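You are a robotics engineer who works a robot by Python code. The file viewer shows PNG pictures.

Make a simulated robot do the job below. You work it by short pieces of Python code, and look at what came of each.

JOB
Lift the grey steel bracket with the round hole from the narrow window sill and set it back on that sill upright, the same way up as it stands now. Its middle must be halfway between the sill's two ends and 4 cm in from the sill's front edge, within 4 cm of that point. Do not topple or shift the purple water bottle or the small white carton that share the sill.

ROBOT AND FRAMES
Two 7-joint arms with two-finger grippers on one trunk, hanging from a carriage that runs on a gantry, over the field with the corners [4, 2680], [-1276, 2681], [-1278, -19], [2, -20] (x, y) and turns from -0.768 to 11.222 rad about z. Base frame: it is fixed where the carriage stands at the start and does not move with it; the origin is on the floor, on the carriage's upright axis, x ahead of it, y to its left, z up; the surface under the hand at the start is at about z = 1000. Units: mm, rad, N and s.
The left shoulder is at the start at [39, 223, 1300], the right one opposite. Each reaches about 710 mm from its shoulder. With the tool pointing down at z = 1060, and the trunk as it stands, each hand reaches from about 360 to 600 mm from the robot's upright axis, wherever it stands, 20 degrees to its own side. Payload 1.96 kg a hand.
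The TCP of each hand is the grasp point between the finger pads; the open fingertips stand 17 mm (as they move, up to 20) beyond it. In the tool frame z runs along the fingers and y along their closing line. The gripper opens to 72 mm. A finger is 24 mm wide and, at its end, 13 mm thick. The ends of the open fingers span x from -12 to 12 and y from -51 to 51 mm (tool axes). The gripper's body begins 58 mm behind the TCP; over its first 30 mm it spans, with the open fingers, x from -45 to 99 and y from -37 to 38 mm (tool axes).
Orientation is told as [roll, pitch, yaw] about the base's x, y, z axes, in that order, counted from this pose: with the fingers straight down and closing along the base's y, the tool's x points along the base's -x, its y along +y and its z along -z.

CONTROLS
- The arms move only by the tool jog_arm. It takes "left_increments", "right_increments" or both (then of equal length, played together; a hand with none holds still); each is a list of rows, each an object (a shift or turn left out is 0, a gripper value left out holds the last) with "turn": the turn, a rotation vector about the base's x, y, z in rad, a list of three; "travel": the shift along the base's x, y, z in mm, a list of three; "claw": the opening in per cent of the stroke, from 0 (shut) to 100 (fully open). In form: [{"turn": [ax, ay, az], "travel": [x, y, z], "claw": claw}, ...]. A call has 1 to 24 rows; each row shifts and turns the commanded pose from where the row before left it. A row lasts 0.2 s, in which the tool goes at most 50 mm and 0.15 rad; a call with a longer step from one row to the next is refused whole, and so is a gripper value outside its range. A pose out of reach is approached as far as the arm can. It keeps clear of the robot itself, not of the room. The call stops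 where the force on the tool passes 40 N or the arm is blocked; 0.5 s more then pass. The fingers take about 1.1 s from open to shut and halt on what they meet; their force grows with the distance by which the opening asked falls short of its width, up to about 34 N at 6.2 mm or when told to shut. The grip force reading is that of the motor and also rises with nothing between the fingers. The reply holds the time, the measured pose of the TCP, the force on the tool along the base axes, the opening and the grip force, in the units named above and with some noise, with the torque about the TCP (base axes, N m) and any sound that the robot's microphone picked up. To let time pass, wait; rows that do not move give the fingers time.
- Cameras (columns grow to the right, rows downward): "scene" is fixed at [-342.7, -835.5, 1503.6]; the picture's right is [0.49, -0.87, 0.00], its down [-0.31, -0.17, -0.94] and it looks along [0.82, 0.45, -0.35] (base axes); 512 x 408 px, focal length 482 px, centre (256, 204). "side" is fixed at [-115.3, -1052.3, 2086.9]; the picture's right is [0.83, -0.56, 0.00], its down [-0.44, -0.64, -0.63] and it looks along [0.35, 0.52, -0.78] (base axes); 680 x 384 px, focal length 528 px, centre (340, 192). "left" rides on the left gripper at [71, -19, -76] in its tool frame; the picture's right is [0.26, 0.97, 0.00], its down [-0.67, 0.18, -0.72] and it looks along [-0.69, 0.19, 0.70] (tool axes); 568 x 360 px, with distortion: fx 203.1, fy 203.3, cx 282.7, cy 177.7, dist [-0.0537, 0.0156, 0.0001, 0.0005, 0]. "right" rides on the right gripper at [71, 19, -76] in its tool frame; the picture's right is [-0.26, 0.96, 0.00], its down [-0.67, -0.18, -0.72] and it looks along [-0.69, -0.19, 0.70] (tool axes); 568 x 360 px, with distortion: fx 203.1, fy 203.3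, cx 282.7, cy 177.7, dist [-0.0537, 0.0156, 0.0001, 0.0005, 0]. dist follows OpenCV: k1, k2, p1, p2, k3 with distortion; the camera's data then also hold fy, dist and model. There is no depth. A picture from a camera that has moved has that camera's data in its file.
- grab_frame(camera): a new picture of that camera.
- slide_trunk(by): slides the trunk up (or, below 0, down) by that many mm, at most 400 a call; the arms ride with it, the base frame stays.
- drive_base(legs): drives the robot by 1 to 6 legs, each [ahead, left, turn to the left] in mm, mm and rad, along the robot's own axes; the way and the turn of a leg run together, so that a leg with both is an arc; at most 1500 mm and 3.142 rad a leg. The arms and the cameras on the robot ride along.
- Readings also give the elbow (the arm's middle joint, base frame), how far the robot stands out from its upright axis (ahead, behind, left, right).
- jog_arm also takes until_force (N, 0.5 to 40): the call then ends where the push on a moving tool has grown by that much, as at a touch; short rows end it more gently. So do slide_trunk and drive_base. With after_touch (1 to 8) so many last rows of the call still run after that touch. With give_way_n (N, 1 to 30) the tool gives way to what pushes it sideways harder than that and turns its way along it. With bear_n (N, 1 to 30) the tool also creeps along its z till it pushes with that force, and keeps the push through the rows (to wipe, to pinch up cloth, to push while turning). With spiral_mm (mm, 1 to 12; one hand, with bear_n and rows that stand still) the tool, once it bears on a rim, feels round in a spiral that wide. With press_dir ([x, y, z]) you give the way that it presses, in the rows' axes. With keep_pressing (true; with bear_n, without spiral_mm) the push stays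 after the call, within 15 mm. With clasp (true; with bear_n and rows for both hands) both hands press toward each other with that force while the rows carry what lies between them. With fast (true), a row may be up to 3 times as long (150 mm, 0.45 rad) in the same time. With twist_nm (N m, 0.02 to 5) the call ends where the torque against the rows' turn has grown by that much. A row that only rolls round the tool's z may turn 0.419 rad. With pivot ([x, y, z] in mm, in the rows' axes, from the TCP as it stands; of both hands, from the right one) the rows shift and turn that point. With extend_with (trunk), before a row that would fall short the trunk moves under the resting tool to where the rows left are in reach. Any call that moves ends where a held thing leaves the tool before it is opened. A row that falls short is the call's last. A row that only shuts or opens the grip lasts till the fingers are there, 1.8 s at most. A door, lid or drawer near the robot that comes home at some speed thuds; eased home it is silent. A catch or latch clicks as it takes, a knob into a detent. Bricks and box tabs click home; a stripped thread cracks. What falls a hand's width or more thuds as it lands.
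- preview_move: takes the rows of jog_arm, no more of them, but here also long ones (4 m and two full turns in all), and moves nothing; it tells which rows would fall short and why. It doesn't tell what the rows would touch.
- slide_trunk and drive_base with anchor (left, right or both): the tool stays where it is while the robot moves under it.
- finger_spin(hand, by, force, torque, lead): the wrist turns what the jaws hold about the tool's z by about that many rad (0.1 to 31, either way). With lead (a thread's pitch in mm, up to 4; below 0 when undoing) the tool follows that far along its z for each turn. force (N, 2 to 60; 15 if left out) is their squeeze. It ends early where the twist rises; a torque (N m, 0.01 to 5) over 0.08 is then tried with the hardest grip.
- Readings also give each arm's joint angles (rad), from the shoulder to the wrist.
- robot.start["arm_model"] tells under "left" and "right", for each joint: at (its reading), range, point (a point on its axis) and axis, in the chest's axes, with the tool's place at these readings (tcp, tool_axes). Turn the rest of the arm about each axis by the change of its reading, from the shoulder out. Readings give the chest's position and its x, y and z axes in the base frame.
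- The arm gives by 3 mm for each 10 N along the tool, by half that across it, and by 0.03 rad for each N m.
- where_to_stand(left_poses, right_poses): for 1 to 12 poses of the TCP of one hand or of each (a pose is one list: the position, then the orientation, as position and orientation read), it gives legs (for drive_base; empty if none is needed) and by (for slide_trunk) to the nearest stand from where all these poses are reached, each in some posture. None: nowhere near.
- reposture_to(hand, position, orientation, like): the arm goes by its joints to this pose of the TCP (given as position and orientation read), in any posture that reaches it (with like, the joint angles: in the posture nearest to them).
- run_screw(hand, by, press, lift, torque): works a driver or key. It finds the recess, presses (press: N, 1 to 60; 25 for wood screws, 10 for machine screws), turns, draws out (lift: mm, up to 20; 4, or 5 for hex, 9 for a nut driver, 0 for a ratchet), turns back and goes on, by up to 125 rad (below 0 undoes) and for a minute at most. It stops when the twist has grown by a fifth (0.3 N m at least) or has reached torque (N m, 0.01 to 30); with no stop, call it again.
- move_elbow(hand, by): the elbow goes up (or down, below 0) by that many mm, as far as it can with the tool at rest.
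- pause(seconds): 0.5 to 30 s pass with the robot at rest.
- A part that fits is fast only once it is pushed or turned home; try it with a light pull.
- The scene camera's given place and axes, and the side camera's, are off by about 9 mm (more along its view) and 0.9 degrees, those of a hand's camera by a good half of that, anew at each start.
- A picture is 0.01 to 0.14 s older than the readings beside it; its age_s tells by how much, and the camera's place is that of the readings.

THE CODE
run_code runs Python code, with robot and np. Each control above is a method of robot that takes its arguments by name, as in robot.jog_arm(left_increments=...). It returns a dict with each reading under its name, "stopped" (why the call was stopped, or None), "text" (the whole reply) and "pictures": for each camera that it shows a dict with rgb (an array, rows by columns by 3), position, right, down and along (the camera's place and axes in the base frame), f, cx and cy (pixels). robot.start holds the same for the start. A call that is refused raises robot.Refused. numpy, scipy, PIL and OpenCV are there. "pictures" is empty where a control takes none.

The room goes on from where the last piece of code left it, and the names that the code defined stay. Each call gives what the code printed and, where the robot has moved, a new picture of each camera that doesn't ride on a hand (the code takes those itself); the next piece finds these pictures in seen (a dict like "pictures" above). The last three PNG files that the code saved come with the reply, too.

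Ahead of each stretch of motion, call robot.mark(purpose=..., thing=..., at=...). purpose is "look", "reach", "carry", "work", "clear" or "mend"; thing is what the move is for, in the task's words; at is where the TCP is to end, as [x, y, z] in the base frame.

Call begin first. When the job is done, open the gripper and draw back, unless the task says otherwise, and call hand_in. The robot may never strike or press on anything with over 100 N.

Request:
begin()

```text
The code runs in /workdir/runs/start0.
t: 0.0
left_position: [309.2, -44.7, 1242.3]
left_orientation: [0.0, 0.0, 0.0]
left_force: [0.1, -1.0, -0.5]
left_wrist_torque: [0.01, 0.02, -0.03]
left_grip_width: 71.9
left_grasp_force: 0.1
left_joint angles: [2.473, -0.133, 1.258, 1.562, 1.103, -0.895, 0.197]
left_elbow: [206.4, 162.5, 1495.3]
right_position: [329.5, -408.5, 1251.3]
right_orientation: [-0.001, -0.001, 0.002]
right_force: [0.0, 0.0, 0.5]
right_wrist_torque: [0.02, -0.01, 0.0]
right_grip_width: 71.7
right_grasp_force: 0.0
right_joint angles: [2.89, 0.122, -0.588, 1.843, -0.079, -1.021, -0.532]
right_elbow: [124.4, -269.1, 1543.8]
trunk travel left (down, up): [-623.0, 217.0]
robot x, y, heading: [-2.8, -1.2, 0.004]
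stands out: [378.0, 94.0, 280.0, 460.0]
chest position: [-1.4, 0.2, 1300.0]
chest axes: [[1.0, 0.0, 0.0], [0.0, 1.0, 0.0], [0.0, 0.0, 1.0]]
at 0 s; pictures: scene, side
```

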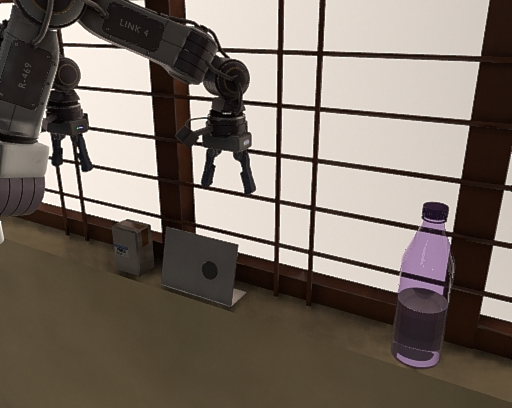

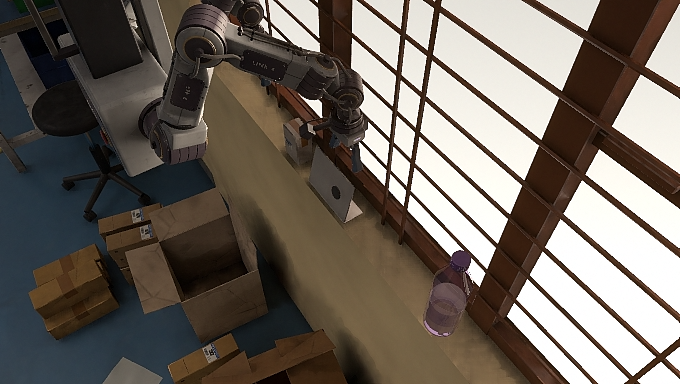

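```python
from PIL import Image
import cv2, os
print(robot.start.keys())
print(robot.start['arm_model'])
P={}
for c in ['scene','side','left','right']:
    r=robot.grab_frame(camera=c)
    p=r['pictures'][c]; P[c]=p
    print(c,{k:v for k,v in p.items() if k!='rgb'})
def sv(p,name,s=2,crop=None):
    im=Image.fromarray(p['rgb'] if isinstance(p,dict) else p)
    if crop: im=im.crop(crop)
    im=im.resize((int(im.width*s),int(im.height*s)),Image.BICUBIC); im.save(name)
sv(P['left'],'l0.png');sv(P['right'],'r0.png');sv(P['side'],'side0.png')
```

```text
dict_keys(['stopped', 'text', 't', 'left_position', 'left_orientation', 'left_force', 'left_wrist_torque', 'left_grip_width', 'left_grasp_force', 'left_joint angles', 'left_elbow', 'right_position', 'right_orientation', 'right_force', 'right_wrist_torque', 'right_grip_width', 'right_grasp_force', 'right_joint angles', 'right_elbow', 'trunk travel left (down, up)', 'robot x, y, heading', 'stands out', 'chest position', 'chest axes', 'pictures', 'arm_model'])
{'left': {'at': [2.47243, -0.13212, 1.25786, 1.56137, 1.1034, -0.89518, 0.1974], 'range': [[-1.15192, 2.96706], [-0.40143, 2.56563], [-2.56563, 2.56563], [0.03491, 2.51327], [-1.46608, 1.46608], [-2.00713, 2.00713], [-3.00197, 3.00197]], 'point': [[40.0, 157.9, 0.0], [40.0, 222.7, 0.0], [88.1, 212.4, 60.8], [204.8, 162.2, 194.6], [256.4, -33.9, 158.7], [309.5, -44.5, 115.3], [309.5, -44.5, 60.3]], 'axis': [[0.0, -1.0, 0.0], [-0.7843, 0.0, 0.6203], [-0.6149, 0.1317, -0.7775], [0.7714, 0.3052, -0.5584], [0.6134, -0.1229, 0.7802], [-0.1962, -0.9806, -0.0002], [0.0001, -0.0002, 1.0]], 'slides': [False, False, False, False, False, False, False], 'tcp': [309.5, -44.5, -57.7], 'tool_axes': [[-1.0, 0.0, 0.0001], [0.0, 1.0, 0.0002], [-0.0001, 0.0002, -1.0]]}, 'right': {'at': [2.88974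, 0.12182, -0.58887, 1.84254, -0.07784, -1.02137, -0.53198], 'range': [[-1.15192, 2.96706], [-0.40143, 2.56563], [-2.56563, 2.56563], [0.03491, 2.51327], [-1.46608, 1.46608], [-2.00713, 2.00713], [-3.00197, 3.00197]], 'point': [[40.0, -157.9, 0.0], [40.0, -222.7, 0.0], [59.3, -232.2, 75.2], [126.4, -269.6, 243.0], [280.3, -378.7, 160.4], [331.3, -408.7, 124.2], [331.3, -408.7, 69.2]], 'axis': [[0.0, -1.0, 0.0], [0.9684, 0.0, -0.2492], [0.2474, -0.1214, 0.9613], [0.5631, 0.8254, -0.0406], [-0.4499, 0.265, -0.8529], [-0.5074, -0.8617, 0.0], [0.0001, 0.0, -1.0]], 'slides': [False, False, False, False, False, False, False], 'tcp': [331.3, -408.7, -48.8], 'tool_axes': [[-1.0, 0.0003, -0.0001], [0.0003, 1.0, 0.0], [0.0001, 0.0, -1.0]]}}
scene {'position': array([-342.7, -835.5, 1503.6]), 'right': array([ 0.4861, -0.8739,  0.    ]), 'down': array([-0.3092, -0.172 , -0.9353]), 'along': array([ 0.8174,  0.4547, -0.3538]), 'f': 482.5, 'cx': 256.0, 'cy': 204.0, 'age_s': 0.034}
side {'position': array([ -115.3, -1052.3,  2086.9]), 'right': array([ 0.826 , -0.5637,  0.    ]), 'down': array([-0.4379, -0.6417, -0.6297]), 'along': array([ 0.3549,  0.5201, -0.7768]), 'f': 527.5, 'cx': 340.0, 'cy': 192.0, 'age_s': 0.028}
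left {'position': array([ 237.2,  -64.7, 1318.4]), 'right': array([-0.2621,  0.9651,  0.    ]), 'down': array([0.6742, 0.1831, 0.7154]), 'along': array([ 0.6904,  0.1875, -0.6987]), 'f': 203.1, 'cx': 282.7, 'cy': 177.7, 'fy': 203.3, 'dist': array([-0.0537,  0.0156,  0.0001,  0.0005,  0.    ]), 'model': 'radial', 'age_s': 0.048}
right {'position': array([ 259.6, -389.8, 1325.2]), 'right': array([2.616e-01, 9.652e-01, 1.000e-04]), 'down': array([ 0.6746, -0.1829,  0.7151]), 'along': array([ 0.6903, -0.187 , -0.699 ]), 'f': 203.1, 'cx': 282.7, 'cy': 177.7, 'fy': 203.3, 'dist': array([-0.0537,  0.0156,  0.0001,  0.0005,  0.    ]), 'model': 'radial', 'age_s': 0.026}
at 0 s; pictures: l0.png, r0.png, side0.png
```

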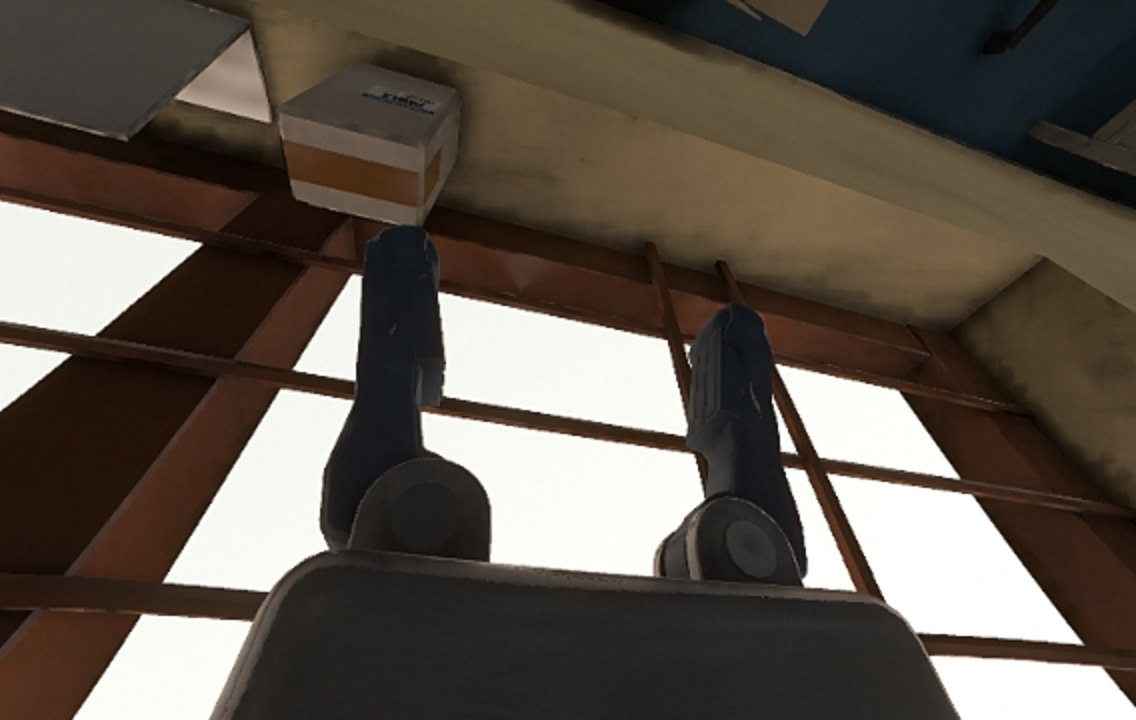

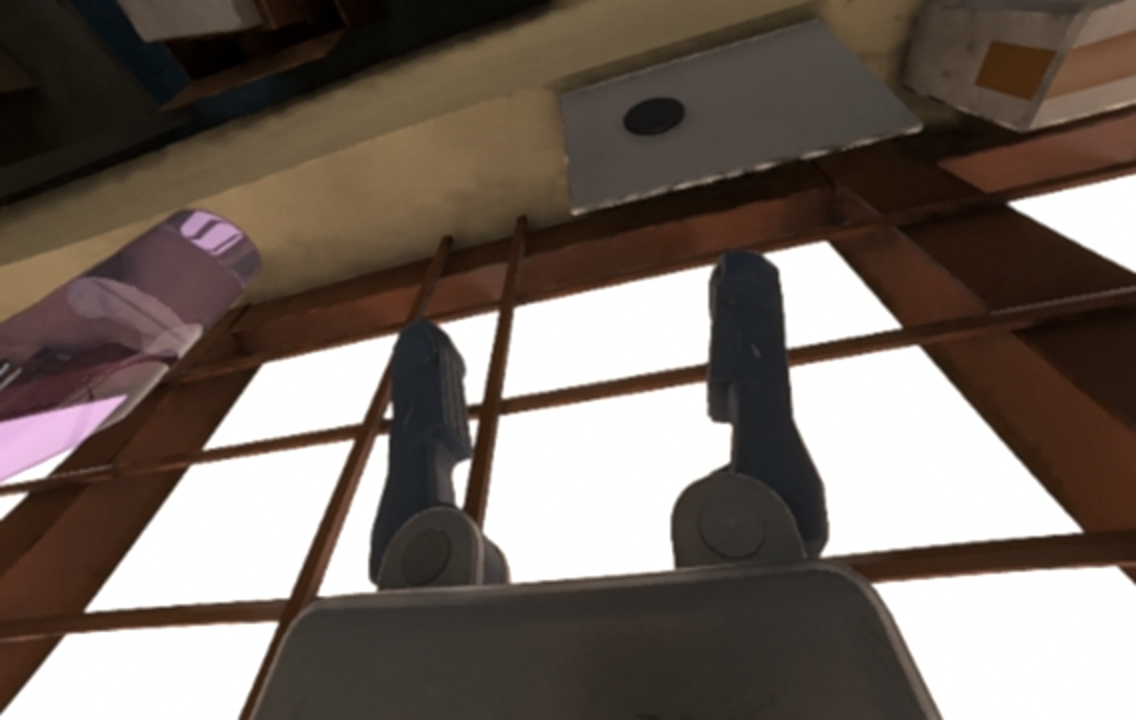

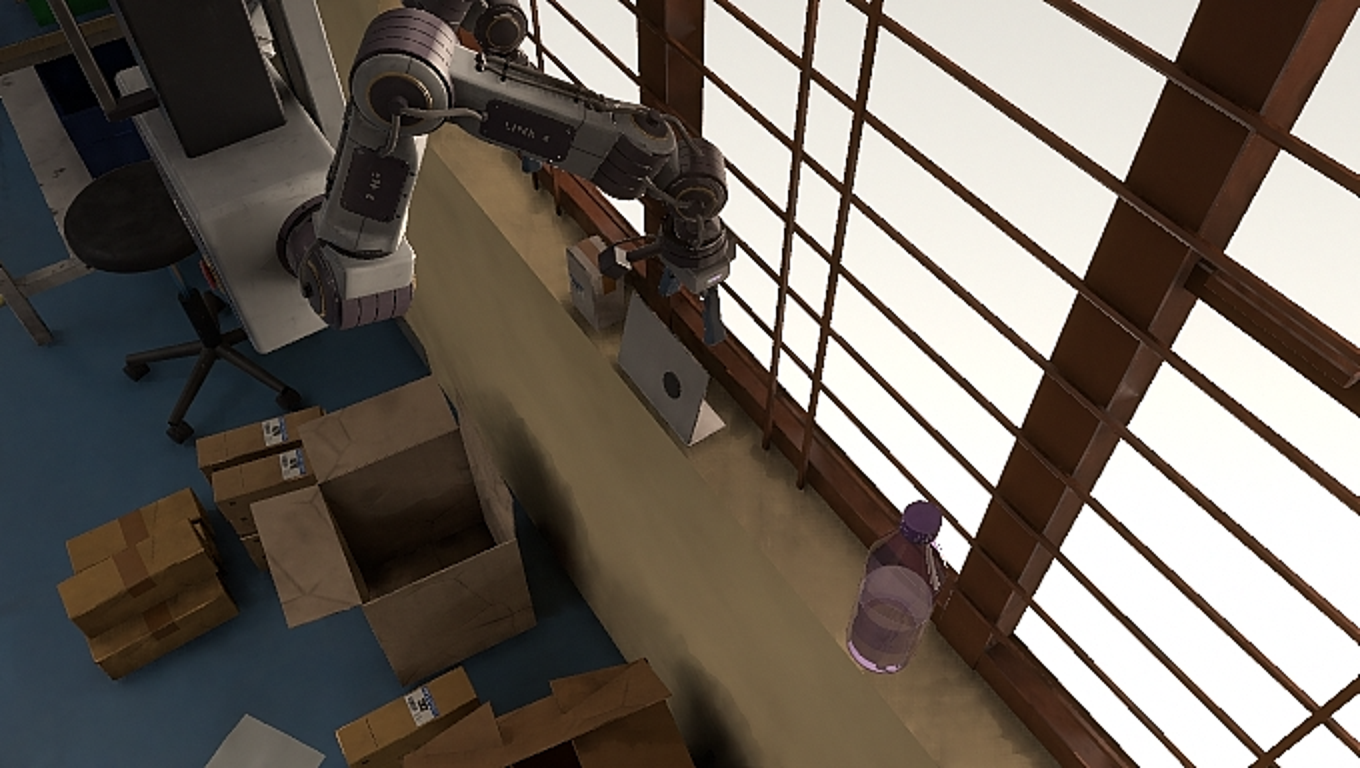

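```python
def ray(p,u,v):
    if 'dist' in p:
        K=np.array([[p['f'],0,p['cx']],[0,p['fy'],p['cy']],[0,0,1]])
        x,y=cv2.undistortPointsIter(np.array([[[u,v]]],float),K,np.array(p['dist'],float),None,None,(cv2.TERM_CRITERIA_COUNT|cv2.TERM_CRITERIA_EPS,100,1e-9))[0,0]
    else:
        x=(u-p['cx'])/p['f'];y=(v-p['cy'])/p['f']
    d=np.array(p['along'])+x*np.array(p['right'])+y*np.array(p['down'])
    return np.array(p['position'],float),d/np.linalg.norm(d)
def onz(p,u,v,z=1000):
    o,d=ray(p,u,v);return o+d*(z-o[2])/d[2]
def onx(p,u,v,x):
    o,d=ray(p,u,v);return o+d*(x-o[0])/d[0]
def proj(p,X):
    d=np.array(X,float)-p['position']
    x=d@p['right']/(d@p['along']);y=d@p['down']/(d@p['along'])
    if 'dist' in p:
        k1,k2,p1,p2,k3=p['dist'];r2=x*x+y*y;s=1+k1*r2+k2*r2*r2
        x,y=x*s+2*p1*x*y+p2*(r2+2*x*x),y*s+p1*(r2+2*y*y)+2*p2*x*y
        return np.array([p['cx']+p['f']*x,p['cy']+p['fy']*y]).T
    return np.array([p['cx']+p['f']*x,p['cy']+p['f']*y]).T
def tri(obs):
    A=np.zeros((3,3));b=np.zeros(3);R=[]
    for p,u,v in obs:
        o,d=ray(p,u,v);M=np.eye(3)-np.outer(d,d);A+=M;b+=M@o;R.append((o,M))
    X=np.linalg.solve(A,b);return X.round(1),[round(float(np.linalg.norm(M@(X-o))),1) for o,M in R]
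np.set_printoptions(suppress=True,precision=3)
print('left end front',onz(P['left'],1043/2,257/2),'back',onz(P['left'],950/2,331/2))
for n,(u,v) in dict(bar1=(650,243),bar2=(722,262)).items(): print(n,onz(P['left'],u/2,v/2))
for n,(u,v) in dict(bar3=(521,218),bar4=(447,238),brk_r=(561,96),brk_l=(818,20),edge=(400,130),edge2=(0,268)).items(): print(n,onz(P['right'],u/2,v/2))
for n,(u,v) in dict(bar3=(766,447),bar4=(800,487),brk_r=(689,445),brk_l=(619,364),foot=(724,425),edge=(930,760),back=(1070,765),mull=(975,668)).items(): print(n,onz(P['side'],u/2,v/2))
sv(P['scene'],'a.png',5,(90,190,290,330));sv(P['side'],'b.png',7,(270,100,400,240));sv(P['scene'],'c.png',2.5)
```

```text
left end front [ 308.515  415.815 1000.   ] back [ 404.657  416.716 1000.   ]
bar1 [ 396.085   55.451 1000.   ]
bar2 [ 396.233  127.047 1000.   ]
bar3 [ 408.672 -469.538 1000.   ]
bar4 [ 408.953 -539.499 1000.   ]
brk_r [ 328.882 -411.801 1000.   ]
brk_l [ 328.776 -242.423 1000.   ]
edge [ 317.941 -532.784 1000.   ]
edge2 [ 318.959 -976.91  1000.   ]
bar3 [ 413.312 -470.643 1000.   ]
bar4 [ 411.244 -542.309 1000.   ]
brk_r [ 334.621 -413.175 1000.   ]
brk_l [ 332.956 -249.614 1000.   ]
foot [ 389.756 -412.519 1000.   ]
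edge [ 313.032 -880.974 1000.   ]
back [ 428.15  -965.738 1000.   ]
mull [ 422.213 -834.376 1000.   ]
at 0 s; pictures: a.png, b.png, c.png
```

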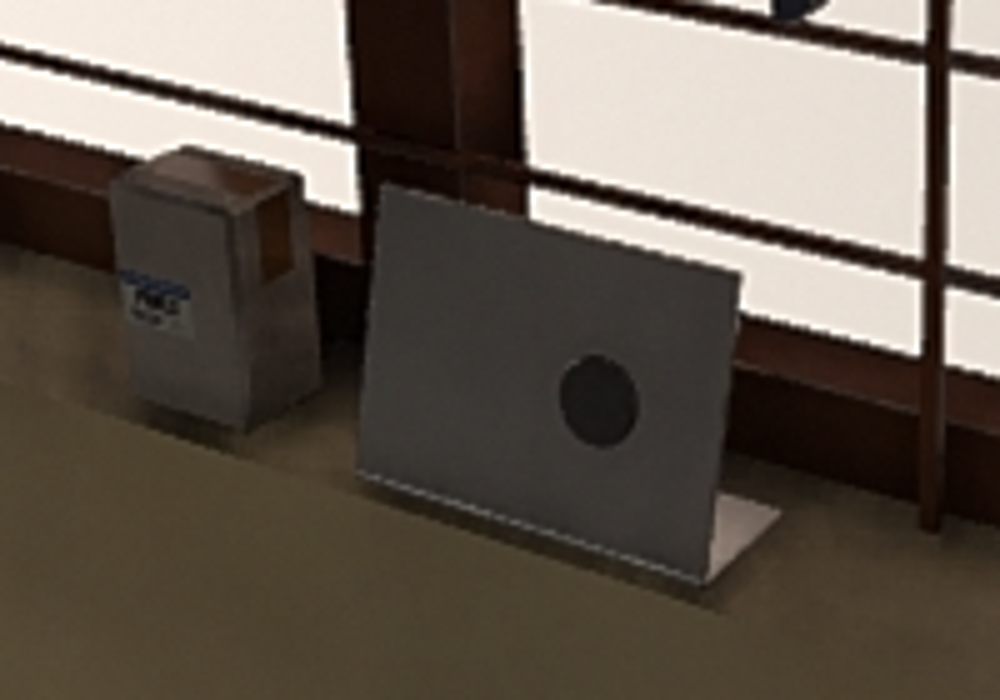

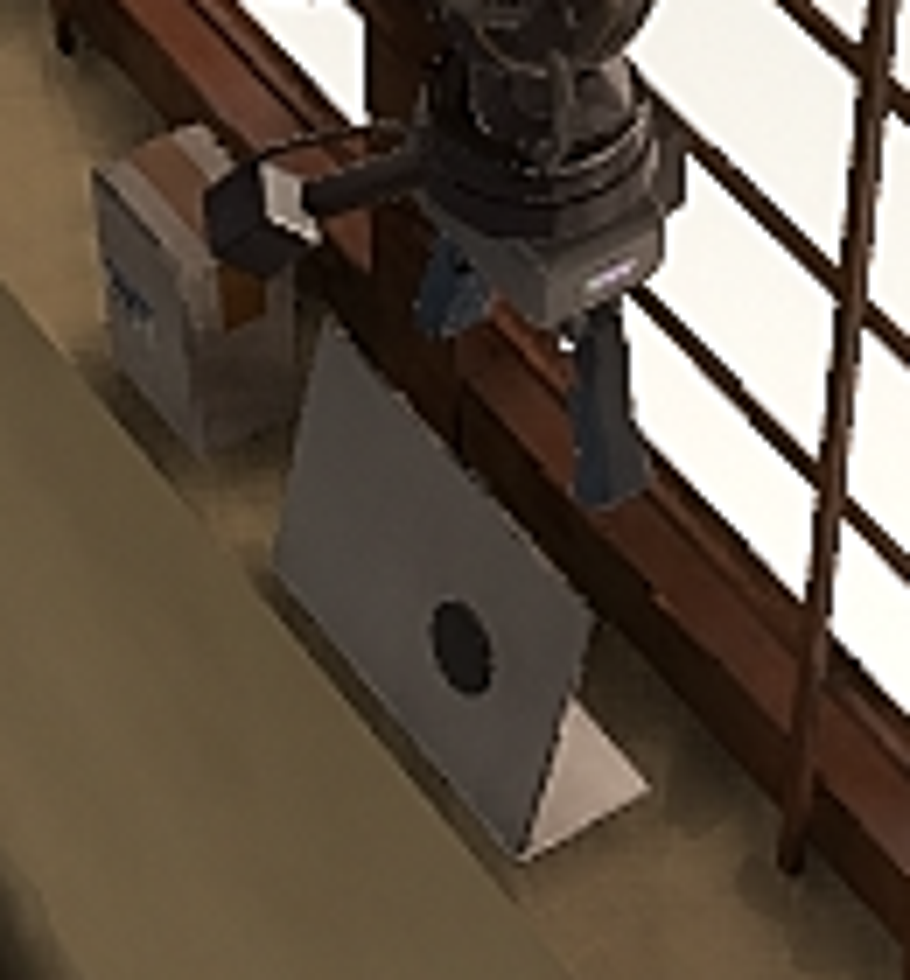

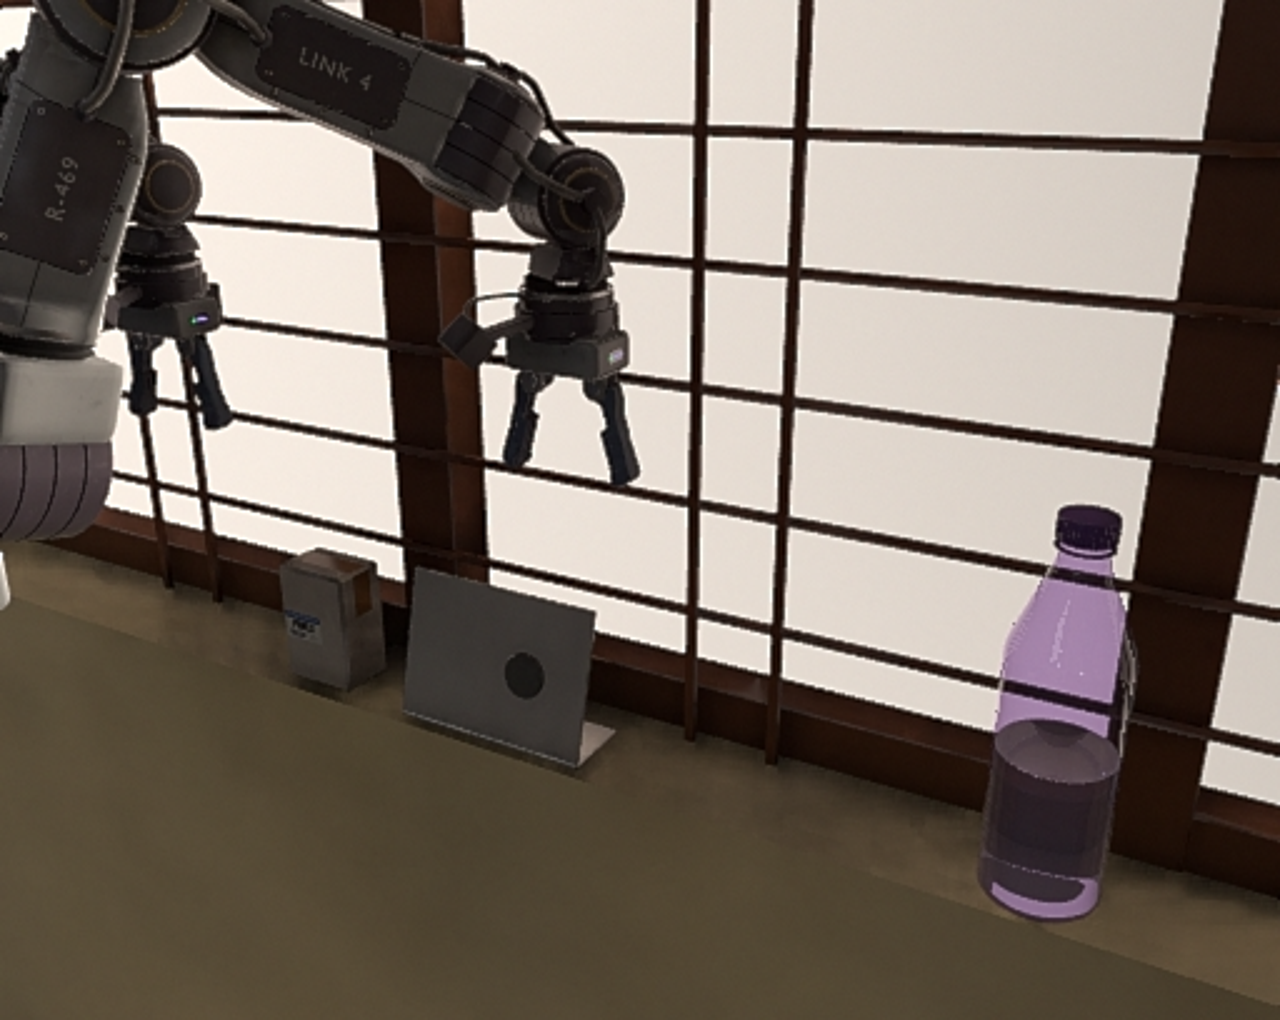

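```python
S,D,L,R=P['scene'],P['side'],P['left'],P['right']
def c(x,y,s,o=(0,0)): return (o[0]+x/s-0.5,o[1]+y/s-0.5)
sc=lambda x,y:('scene',)+c(x,y,5,(90,190)); sd=lambda x,y:('side',)+c(x,y,7,(270,100))
lf=lambda x,y:('left',)+c(x,y,2); rt=lambda x,y:('right',)+c(x,y,2)
OBS=dict(TL=[sc(383,184),sd(331,318),rt(921,128),lf(127,139)],TR=[sc(741,272),sd(592,613),rt(572,213)],
 BL=[sc(357,476),sd(273,575),rt(818,20),lf(249,22)],BR=[sc(706,584),sd(522,862),rt(561,96)],
 FR=[sc(781,513),sd(651,786)],bar3=[sc(930,530),sd(791,873),rt(521,218)],
 bar4=[('scene',)+c(772,764,2.5),('side',)+c(800,487,2),rt(447,238)],
 bar1=[('scene',)+c(218,601,2.5),('side',)+c(558,214,2),lf(650,243)],
 bar2=[('scene',)+c(169,587,2.5),lf(722,262)],
 hole=[sc(598,400),sd(462,647),rt(654,116)])
for k,o in OBS.items(): print(k,tri([(P[n],u,v) for n,u,v in o]))
print(onz(L,*c(272,122,2),1003))
sv(L,'a.png',5,(0,0,240,150));sv(R,'b.png',5,(250,0,490,150));sv(L,'c.png',6,(400,80,568,230))
```

```text
TL (array([ 354.2, -245.8, 1120.6]), [5.9, 9.2, 2.8, 7.1])
TR (array([ 360. , -410.2, 1115.8]), [4.9, 4.2, 3.5])
BL (array([ 323.1, -246.6, 1001.5]), [4.9, 7.7, 5.0, 7.9])
BR (array([ 330.5, -410.3,  995.3]), [4.4, 4.6, 2.8])
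FR (array([ 399.3, -400.4,  984.6]), [1.7, 1.7])
bar3 (array([ 409.7, -468. ,  994.4]), [6.0, 3.8, 3.4])
bar4 (array([ 409.3, -538.2,  995.4]), [5.9, 3.8, 3.5])
bar1 (array([405.8,  58.1, 997.2]), [2.9, 10.1, 8.2])
bar2 (array([ 396.9,  124.3, 1000.4]), [1.9, 1.9])
hole (array([ 343. , -354.4, 1053.5]), [4.3, 4.2, 3.1])
[ 372.655 -246.344 1003.   ]
at 0 s; pictures: a.png, b.png, c.png
```

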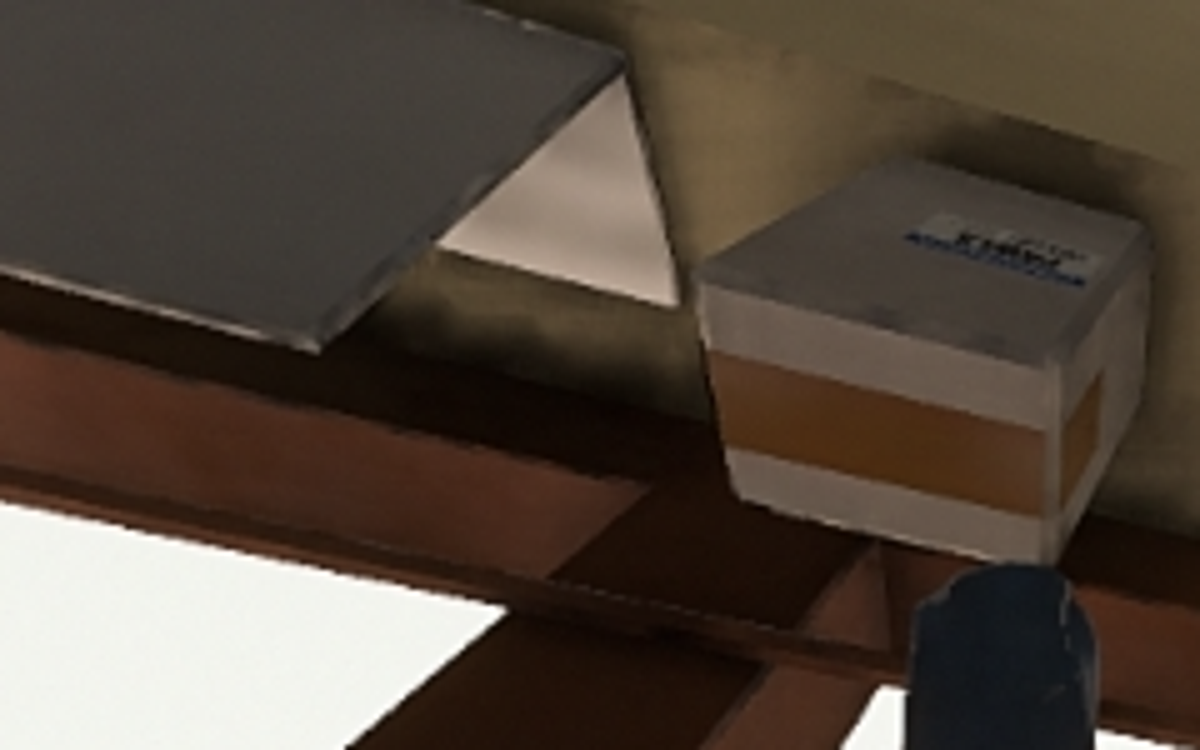

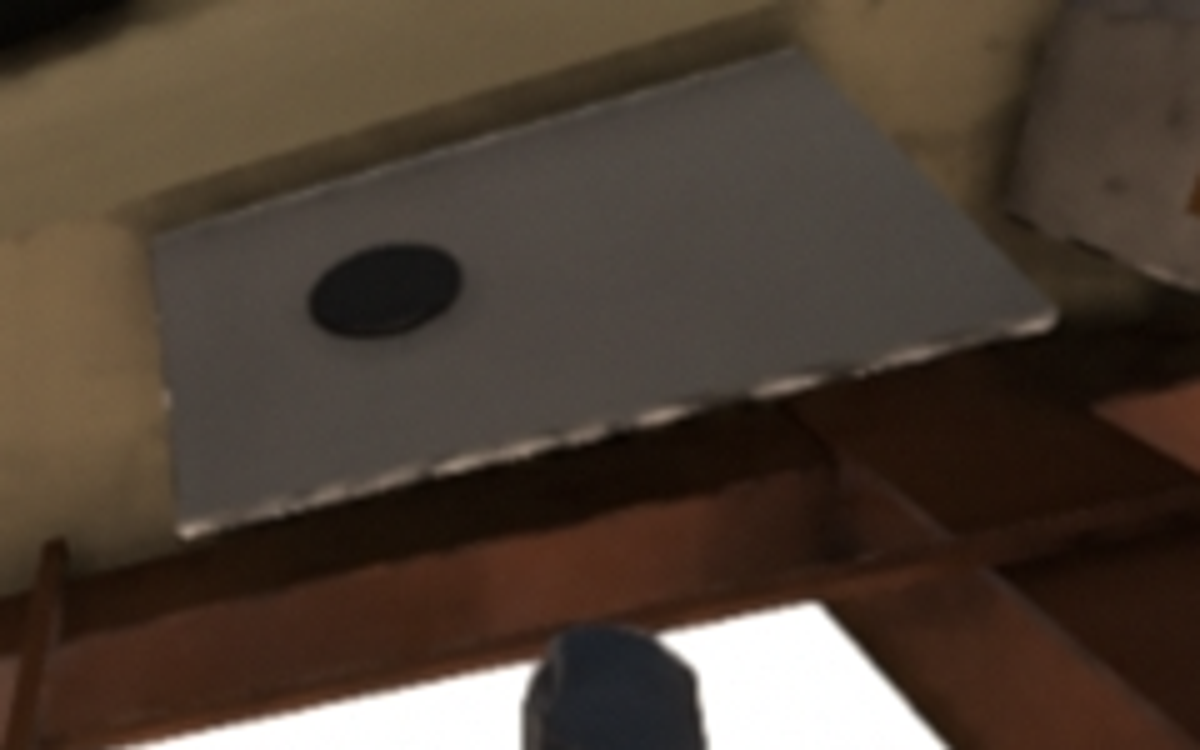

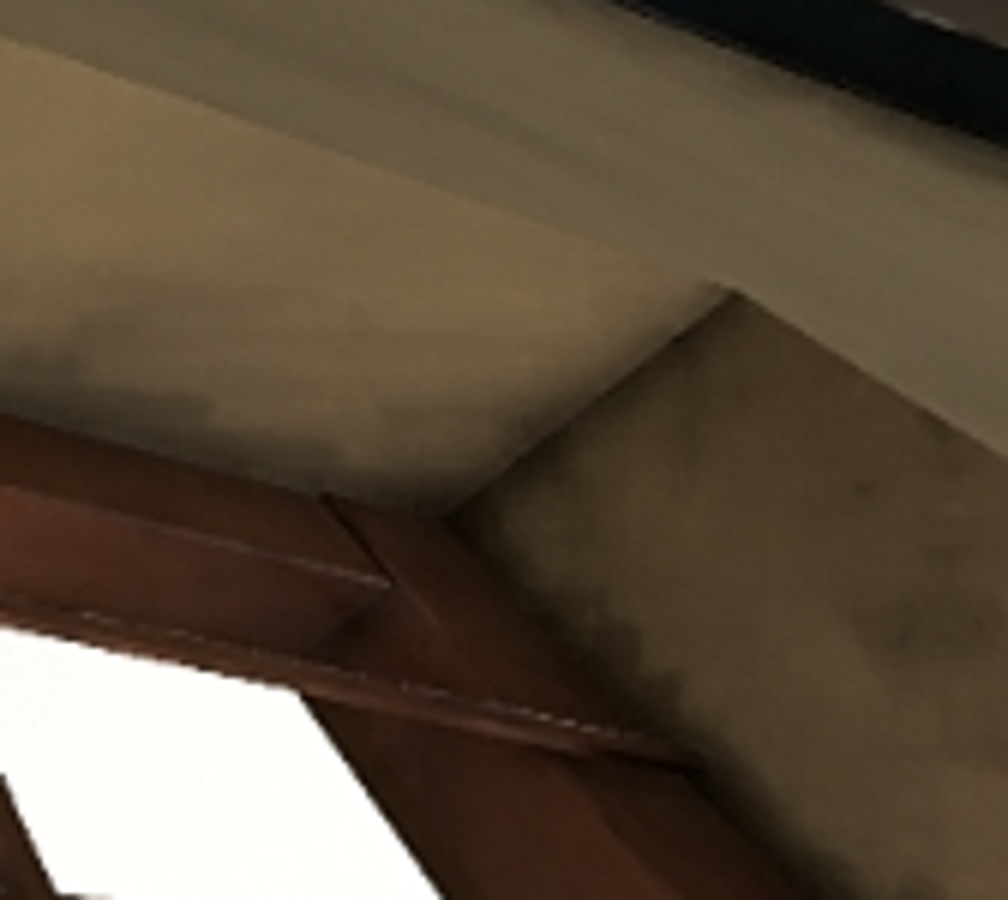

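```python
from scipy.spatial.transform import Rotation as Rot
from scipy.optimize import least_squares
def corr(p,e):
    M=np.array([p['right'],p['down'],p['along']]).T
    U,_,Vt=np.linalg.svd(M);M=U@Vt
    M2=M@Rot.from_rotvec(e[3:]).as_matrix()
    q=dict(p);q['position']=p['position']+M@e[:3];q['right'],q['down'],q['along']=M2.T;return q
l5=lambda x,y:('left',)+c(x,y,5); r5=lambda x,y:('right',)+c(x,y,5,(250,0)); l6=lambda x,y:('left',)+c(x,y,6,(400,80))
OBS['TL']=[sc(383,184),sd(331,318),r5(1057,318),l5(318,348)]
OBS['TR']=[sc(741,272),sd(592,613),r5(180,533)]
OBS['BL']=[sc(357,476),sd(273,575),r5(795,47),l5(626,52)]
OBS['BR']=[sc(706,584),sd(522,862),r5(150,238)]
OBS['FL']=[l5(681,306)]
OBS['endF']=[l6(738,291)];OBS['endB']=[l6(448,517)]
OBS['e1']=[l6(0,38)];OBS['e2']=[l5(870,76)];OBS['e3']=[r5(130,205)];OBS['e4']=[r5(760,8)];OBS['e5']=[rt(0,268)]
OBS['e6']=[sc(700,607)];OBS['e7']=[sc(200,447)];OBS['e8']=[sd(0,283)];OBS['e9']=[sd(500,897)];OBS['e10']=[('scene',)+c(1250,1010,2.5)]
CAMS=['scene','side','left','right'];CAMOF={n:n for n in CAMS}
def ba(OBS,extra=None):
    names=list(OBS)
    X0=[tri([(P[n],u,v) for n,u,v in OBS[k]])[0] if len(OBS[k])>1 else onz(P[OBS[k][0][0]],*OBS[k][0][1:]) for k in names]
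    def un(x): return {n:x[6*i:6*i+6] for i,n in enumerate(CAMS)},x[24:27],dict(zip(names,x[27:].reshape(-1,3)))
    def f(x):
        E,(z,xe,sl),X=un(x);r=[]
        for n in CAMS:
            k=1 if n in('scene','side') else .55
            r+=list(E[n][:3]/(np.array([5,5,8])*k))+list(E[n][3:]/(0.009*k))
        C={n:corr(P[n],E[CAMOF[n]]) for n in CAMOF}
        for k in names:
            for n,u,v in OBS[k]: r+=list((proj(C[n],X[k])-[u,v])/0.7)
            if k[0] in 'be' or k in('BL','BR'): r.append((X[k][2]-z)/1.)
            if k in('FL','FR'): r.append((X[k][2]-z-2)/1.)
            if k[0]=='e' and not k.startswith('endB'): r.append((X[k][0]-xe-sl*(X[k][1]+500))/.5)
        r.append((z-1000)/5);r.append(sl/0.01)
        w=X['TL']-X['TR'];r+=list((w-(X['BL']-X['BR']))/1)+list((w-(X['FL']-X['FR']))/1)
        r.append(w@(X['TL']-X['BL'])/165);r.append(w@(X['FL']-X['BL'])/165)
        bx=[X[k][0]-sl*X[k][1] for k in names if k.startswith('bar')];r+=list((np.array(bx)-np.mean(bx))/1.5)
        if extra: r+=extra(X,C)
        return np.array(r)
    x0=np.r_[np.zeros(24),1000,315,0,np.ravel(X0)]
    s=least_squares(f,x0,x_scale='jac')
    E,g,X=un(s.x);sg=np.sqrt(np.diag(np.linalg.inv(s.jac.T@s.jac)));_,gs,Xs=un(sg)
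    print('cost',2*s.cost,'dof',len(s.fun)-len(s.x),'z,xe,slope',g,gs)
    for n in CAMS: print(n,E[n])
    for k in names: print(k,X[k].round(1),Xs[k].round(1))
    return E,g,X
E,g,X=ba(OBS)
sv(S,'a.png',7,(165,50,285,205));sv(D,'b.png',4,(360,0,600,260))
```

```text
cost 36.56353995517762 dof 59 z,xe,slope [1000.796  310.138    0.002] [2.918 2.781 0.003]
scene [ 3.682 -3.875 -1.767  0.001 -0.003 -0.008]
side [-1.487  0.853  2.019 -0.002 -0.006 -0.002]
left [-0.217  1.969  4.371 -0.006  0.001 -0.001]
right [-0.581 -2.902 -2.918  0.006 -0.005 -0.   ]
TL [ 351.7 -243.8 1120.5] [2.7 2.3 2.5]
TR [ 351.6 -412.7 1121.4] [2.7 2.1 2.6]
BL [ 321.  -244.7 1000.9] [2.7 2.4 2.9]
BR [ 321.2 -413.3 1001.7] [2.8 2.2 3. ]
FR [ 379.6 -413.  1003.3] [3.1 2.4 3. ]
bar3 [ 400.2 -469.9 1001.2] [3.1 2.4 3. ]
bar4 [ 400.4 -539.4 1001.4] [3.1 2.6 3. ]
bar1 [ 401.1   55.9 1000.7] [3.3 3.4 3.1]
bar2 [ 401.1  126.7 1000.4] [3.4 3.9 3.1]
hole [ 333.3 -358.6 1061.7] [2.8 2.2 3.2]
FL [ 379.5 -244.3 1002.5] [3.  2.5 3. ]
endF [ 312.3  416.2 1000.8] [3.5 7.6 3.1]
endB [ 410.6  416.2 1000.8] [4.3 7.8 3.1]
e1 [ 311.7  143.3 1000.8] [3.  4.1 3.1]
e2 [ 310.8 -186.5 1000.7] [2.7 2.5 3.1]
e3 [ 310.7 -416.2 1001. ] [2.8 2.4 3.1]
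e4 [ 310.8 -253.9 1000.9] [2.7 2.5 3.1]
e5 [ 309.1 -975.5 1000.9] [3.4 7.5 3.1]
e6 [ 310.4 -418.7 1001. ] [2.8 2.7 3. ]
e7 [ 310.8 -169.9 1000.2] [2.8 3.2 3. ]
e8 [ 311.1  -50.9 1000.7] [2.8 4.1 3.1]
e9 [ 310.2 -419.9 1000.5] [2.8 3.1 3.1]
e10 [ 309.  -878.2  999.4] [3.3 4.1 3. ]
at 0 s; pictures: a.png, b.png
```

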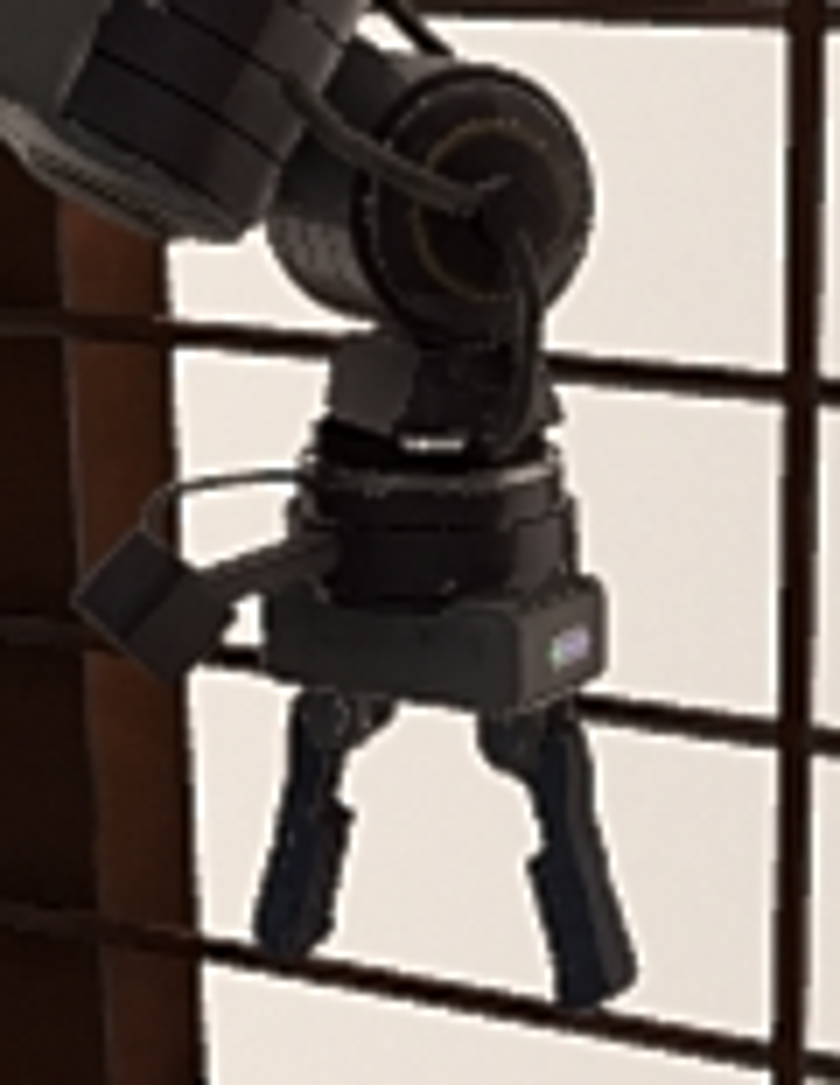

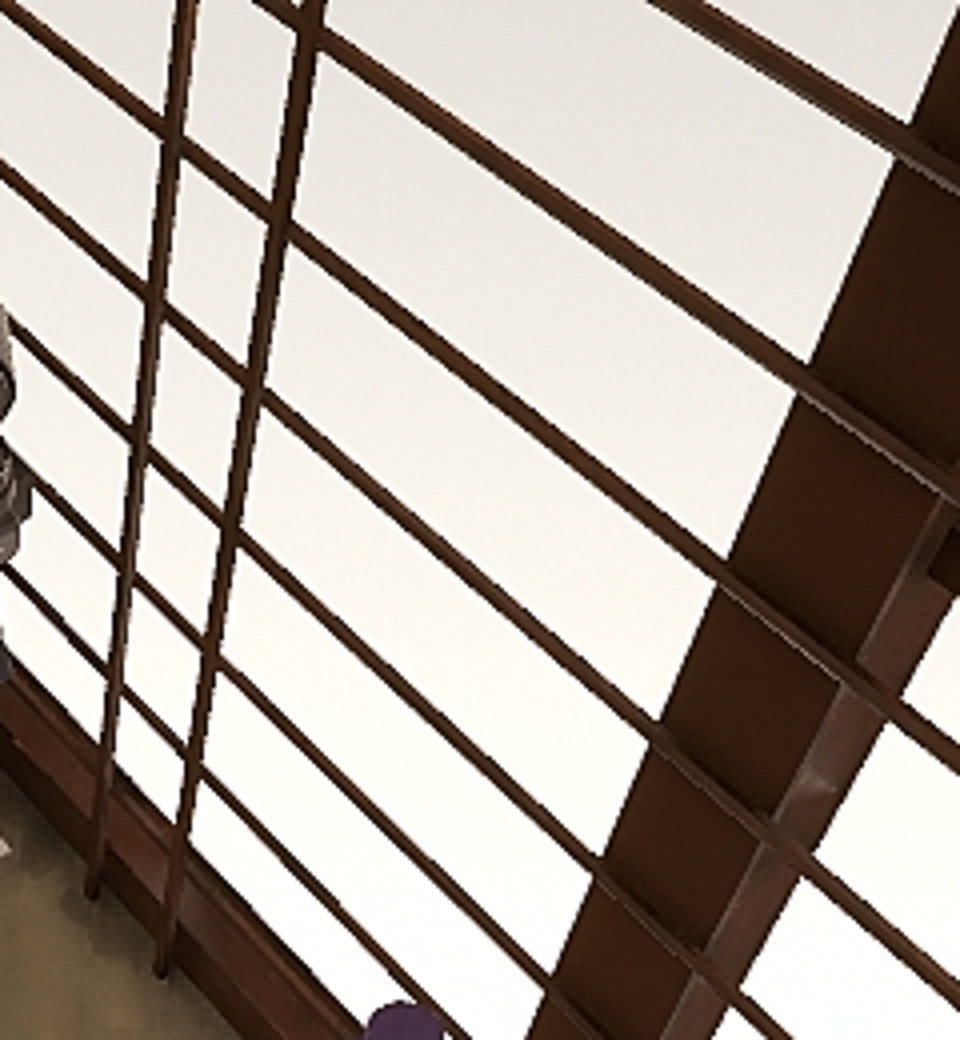

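```python
T0=np.diag([-1.,1,-1])
def Rof(o): return Rot.from_euler('xyz',o)
def pose(r): return np.array(r['right_position'],float),Rof(r['right_orientation'])
p0,R0=pose(robot.start)
Mt=R0.as_matrix()@T0
def camat(p,Rr):
    M=Rr.as_matrix()@T0;q=dict(R)
    q['position']=p+M@Mt.T@(R['position']-p0)
    for k in('right','down','along'): q[k]=M@Mt.T@R[k]
    return q
for yaw in(-20,-30,-40,-45,-50,-60,-70,-90):
    f=-yaw/90;p=p0+f*(np.array([335,-328.6,1160])-p0)
    q=camat(p,Rot.from_euler('z',yaw,degrees=True))
    print(yaw,p.round(),[proj(q,X_).round() for X_ in([310,-1426,1000],[410,-1426,1000],[350,-770,1000],[350,-770,1240])])
C={n:corr(P[n],E[n]) for n in CAMS}
print('bottle',tri([(C['scene'],*c(1089,516,2.5)),(C['side'],*c(922,517,2))]))
print('cross',tri([(C['scene'],*c(787,402,2.5)),(C['side'],*c(232,527,4,(360,0)))]),tri([(C['scene'],*c(794,273,2.5)),(C['side'],*c(254,388,4,(360,0)))]),tri([(C['scene'],*c(697,390,2.5)),(C['side'],*c(140,443,4,(360,0)))]))
tilt=np.radians(4)
Rg=Rot.from_euler('y',tilt)*Rot.from_euler('z',-np.pi/2)
print(Rg.as_matrix()@T0,Rg.as_euler('xyz'))
pre=np.array([337,-328.6,1160.]);gp=np.array([330,-328.6,1105.])
rows=[dict(travel=list(pre-p0),turn=list((Rg*R0.inv()).as_rotvec())),dict(travel=list(gp-pre)),dict(travel=[0,0,30]),dict(travel=[0,-176,0]),dict(travel=[0,0,-30]),dict(travel=[0,0,70])]
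print(robot.preview_move(right_increments=rows)['text'])
```

```text
-20 [ 331. -391. 1231.] [array([ 39., 246.]), array([ 73., 256.]), array([146., 176.]), array([ 65., 301.])]
-30 [ 331. -382. 1221.] [array([ 95., 265.]), array([122., 272.]), array([171., 196.]), array([113., 318.])]
-40 [ 332. -373. 1211.] [array([142., 279.]), array([165., 284.]), array([196., 212.]), array([155., 331.])]
-45 [ 332. -369. 1206.] [array([163., 285.]), array([186., 289.]), array([209., 218.]), array([176., 337.])]
-50 [ 333. -364. 1201.] [array([184., 290.]), array([205., 293.]), array([222., 224.]), array([195., 342.])]
-60 [ 333. -355. 1190.] [array([223., 297.]), array([243., 299.]), array([249., 234.]), array([234., 351.])]
-70 [ 334. -346. 1180.] [array([260., 302.]), array([280., 302.]), array([276., 241.]), array([273., 359.])]
-90 [ 335. -329. 1160.] [array([337., 306.]), array([358., 304.]), array([334., 247.]), array([356., 373.])]
bottle (array([ 348.1, -748.5, 1262.2]), [1.7, 1.7])
cross (array([ 480.2, -484.8, 1272.6]), [20.5, 20.5]) (array([ 481.3, -484.7, 1369.8]), [20.5, 20.5]) (array([ 481.1, -406. , 1272.1]), [22.4, 22.4])
[[-0.     0.998 -0.07 ]
 [ 1.     0.     0.   ]
 [ 0.    -0.07  -0.998]] [-0.07   0.    -1.571]
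every row is in reach
at 0 s; pictures: scene, side
```

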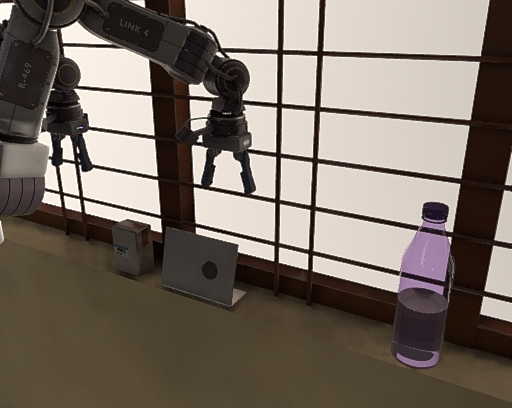

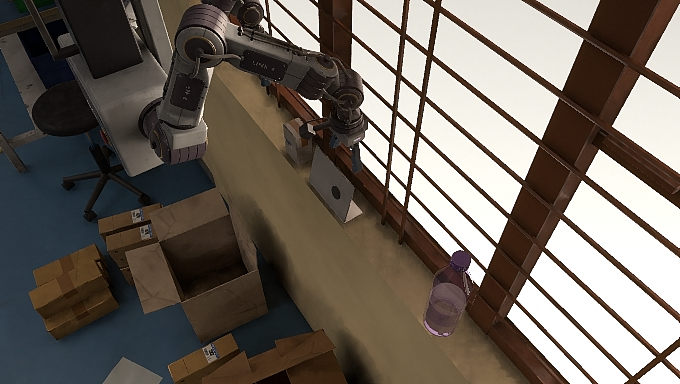

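```python
cr=[tri([(C['scene'],*c(787,402,2.5)),(C['side'],*c(212,650,4,(360,0)))]),tri([(C['scene'],*c(794,273,2.5)),(C['side'],*c(232,527,4,(360,0)))])]
print('cross',cr)
assert all(x[0][0]>396 and x[1][0]<5 for x in cr)
def seg(pa,Ra,pb,Rb,fr,claw=None):
    rv=(Rb*Ra.inv()).as_rotvec();fr=np.array(fr,float);fr/=fr.sum();out=[]
    for f in fr:
        d=dict(travel=[float(v) for v in (pb-pa)*f],turn=[float(v) for v in rv*f])
        if claw is not None: d['claw']=claw
        out.append(d)
    return out
pre=np.array([338,-328.6,1160.])
rows=seg(p0,R0,pre,Rg,[1]*12)
robot.mark(purpose='reach',thing='grey steel bracket',at=[333,-328.6,1105])
r=robot.jog_arm(right_increments=rows[:4]);print(r['text'])
P['r1']=robot.grab_frame(camera='right')['pictures']['right']
if not r['stopped']:
    r=robot.jog_arm(right_increments=rows[4:]);print(r['text'])
    P['r2']=robot.grab_frame(camera='right')['pictures']['right']
    sv(P['r2'],'b.png',2.5)
sv(P['r1'],'a.png',2.5)
P['l2']=robot.grab_frame(camera='left')['pictures']['left'];sv(P['l2'],'c.png',2)
```

```text
cross [(array([ 408.5, -533.2, 1285.6]), [0.2, 0.2]), (array([ 408.2, -533.8, 1373.9]), [0.1, 0.1])]
t: 1.4
left_position: [309.2, -44.7, 1242.3]
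left_orientation: [0.0, 0.0, 0.0]
left_force: [0.3, 0.6, 0.6]
left_wrist_torque: [0.04, -0.04, 0.0]
left_grip_width: 71.9
left_grasp_force: 0.1
left_joint angles: [2.473, -0.133, 1.258, 1.562, 1.103, -0.895, 0.197]
left_elbow: [206.4, 162.5, 1495.3]
right_position: [332.8, -381.1, 1221.6]
right_orientation: [-0.022, 0.012, -0.525]
right_force: [-0.5, -0.5, -0.4]
right_wrist_torque: [0.01, 0.02, -0.01]
right_grip_width: 71.7
right_grasp_force: 0.0
right_joint angles: [2.876, 0.152, -0.44, 1.932, 0.073, -0.918, 0.005]
right_elbow: [127.3, -275.1, 1539.5]
right joints allow a turn about the tool's z of: [3.316, -3.316]
trunk travel left (down, up): [-623.0, 217.0]
robot x, y, heading: [-2.8, -1.2, 0.004]
stands out: [386.0, 94.0, 280.0, 433.0]
chest position: [-1.4, 0.2, 1300.0]
chest axes: [[1.0, 0.0, 0.0], [0.0, 1.0, 0.0], [0.0, 0.0, 1.0]]
t: 3.5
left_position: [309.1, -44.7, 1242.3]
left_orientation: [0.0, 0.0, 0.0]
left_force: [0.7, 0.9, 0.0]
left_wrist_torque: [-0.01, -0.01, 0.0]
left_grip_width: 71.9
left_grasp_force: 0.0
left_joint angles: [2.473, -0.133, 1.258, 1.562, 1.103, -0.895, 0.197]
left_elbow: [206.4, 162.5, 1495.3]
right_position: [339.5, -329.7, 1160.1]
right_orientation: [-0.068, 0.003, -1.574]
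right_force: [-0.2, -0.4, 0.0]
right_wrist_torque: [0.01, -0.01, 0.03]
right_grip_width: 71.7
right_grasp_force: 0.0
right_joint angles: [2.763, 0.283, -0.148, 2.011, 0.295, -0.752, 1.136]
right_elbow: [157.3, -299.3, 1521.8]
right joints allow a turn about the tool's z of: [2.094, -4.538]
trunk travel left (down, up): [-623.0, 217.0]
robot x, y, heading: [-2.8, -1.2, 0.004]
stands out: [400.0, 94.0, 280.0, 376.0]
chest position: [-1.4, 0.2, 1300.0]
chest axes: [[1.0, 0.0, 0.0], [0.0, 1.0, 0.0], [0.0, 0.0, 1.0]]
at 4 s; pictures: scene, side, b.png, a.png, c.png
```

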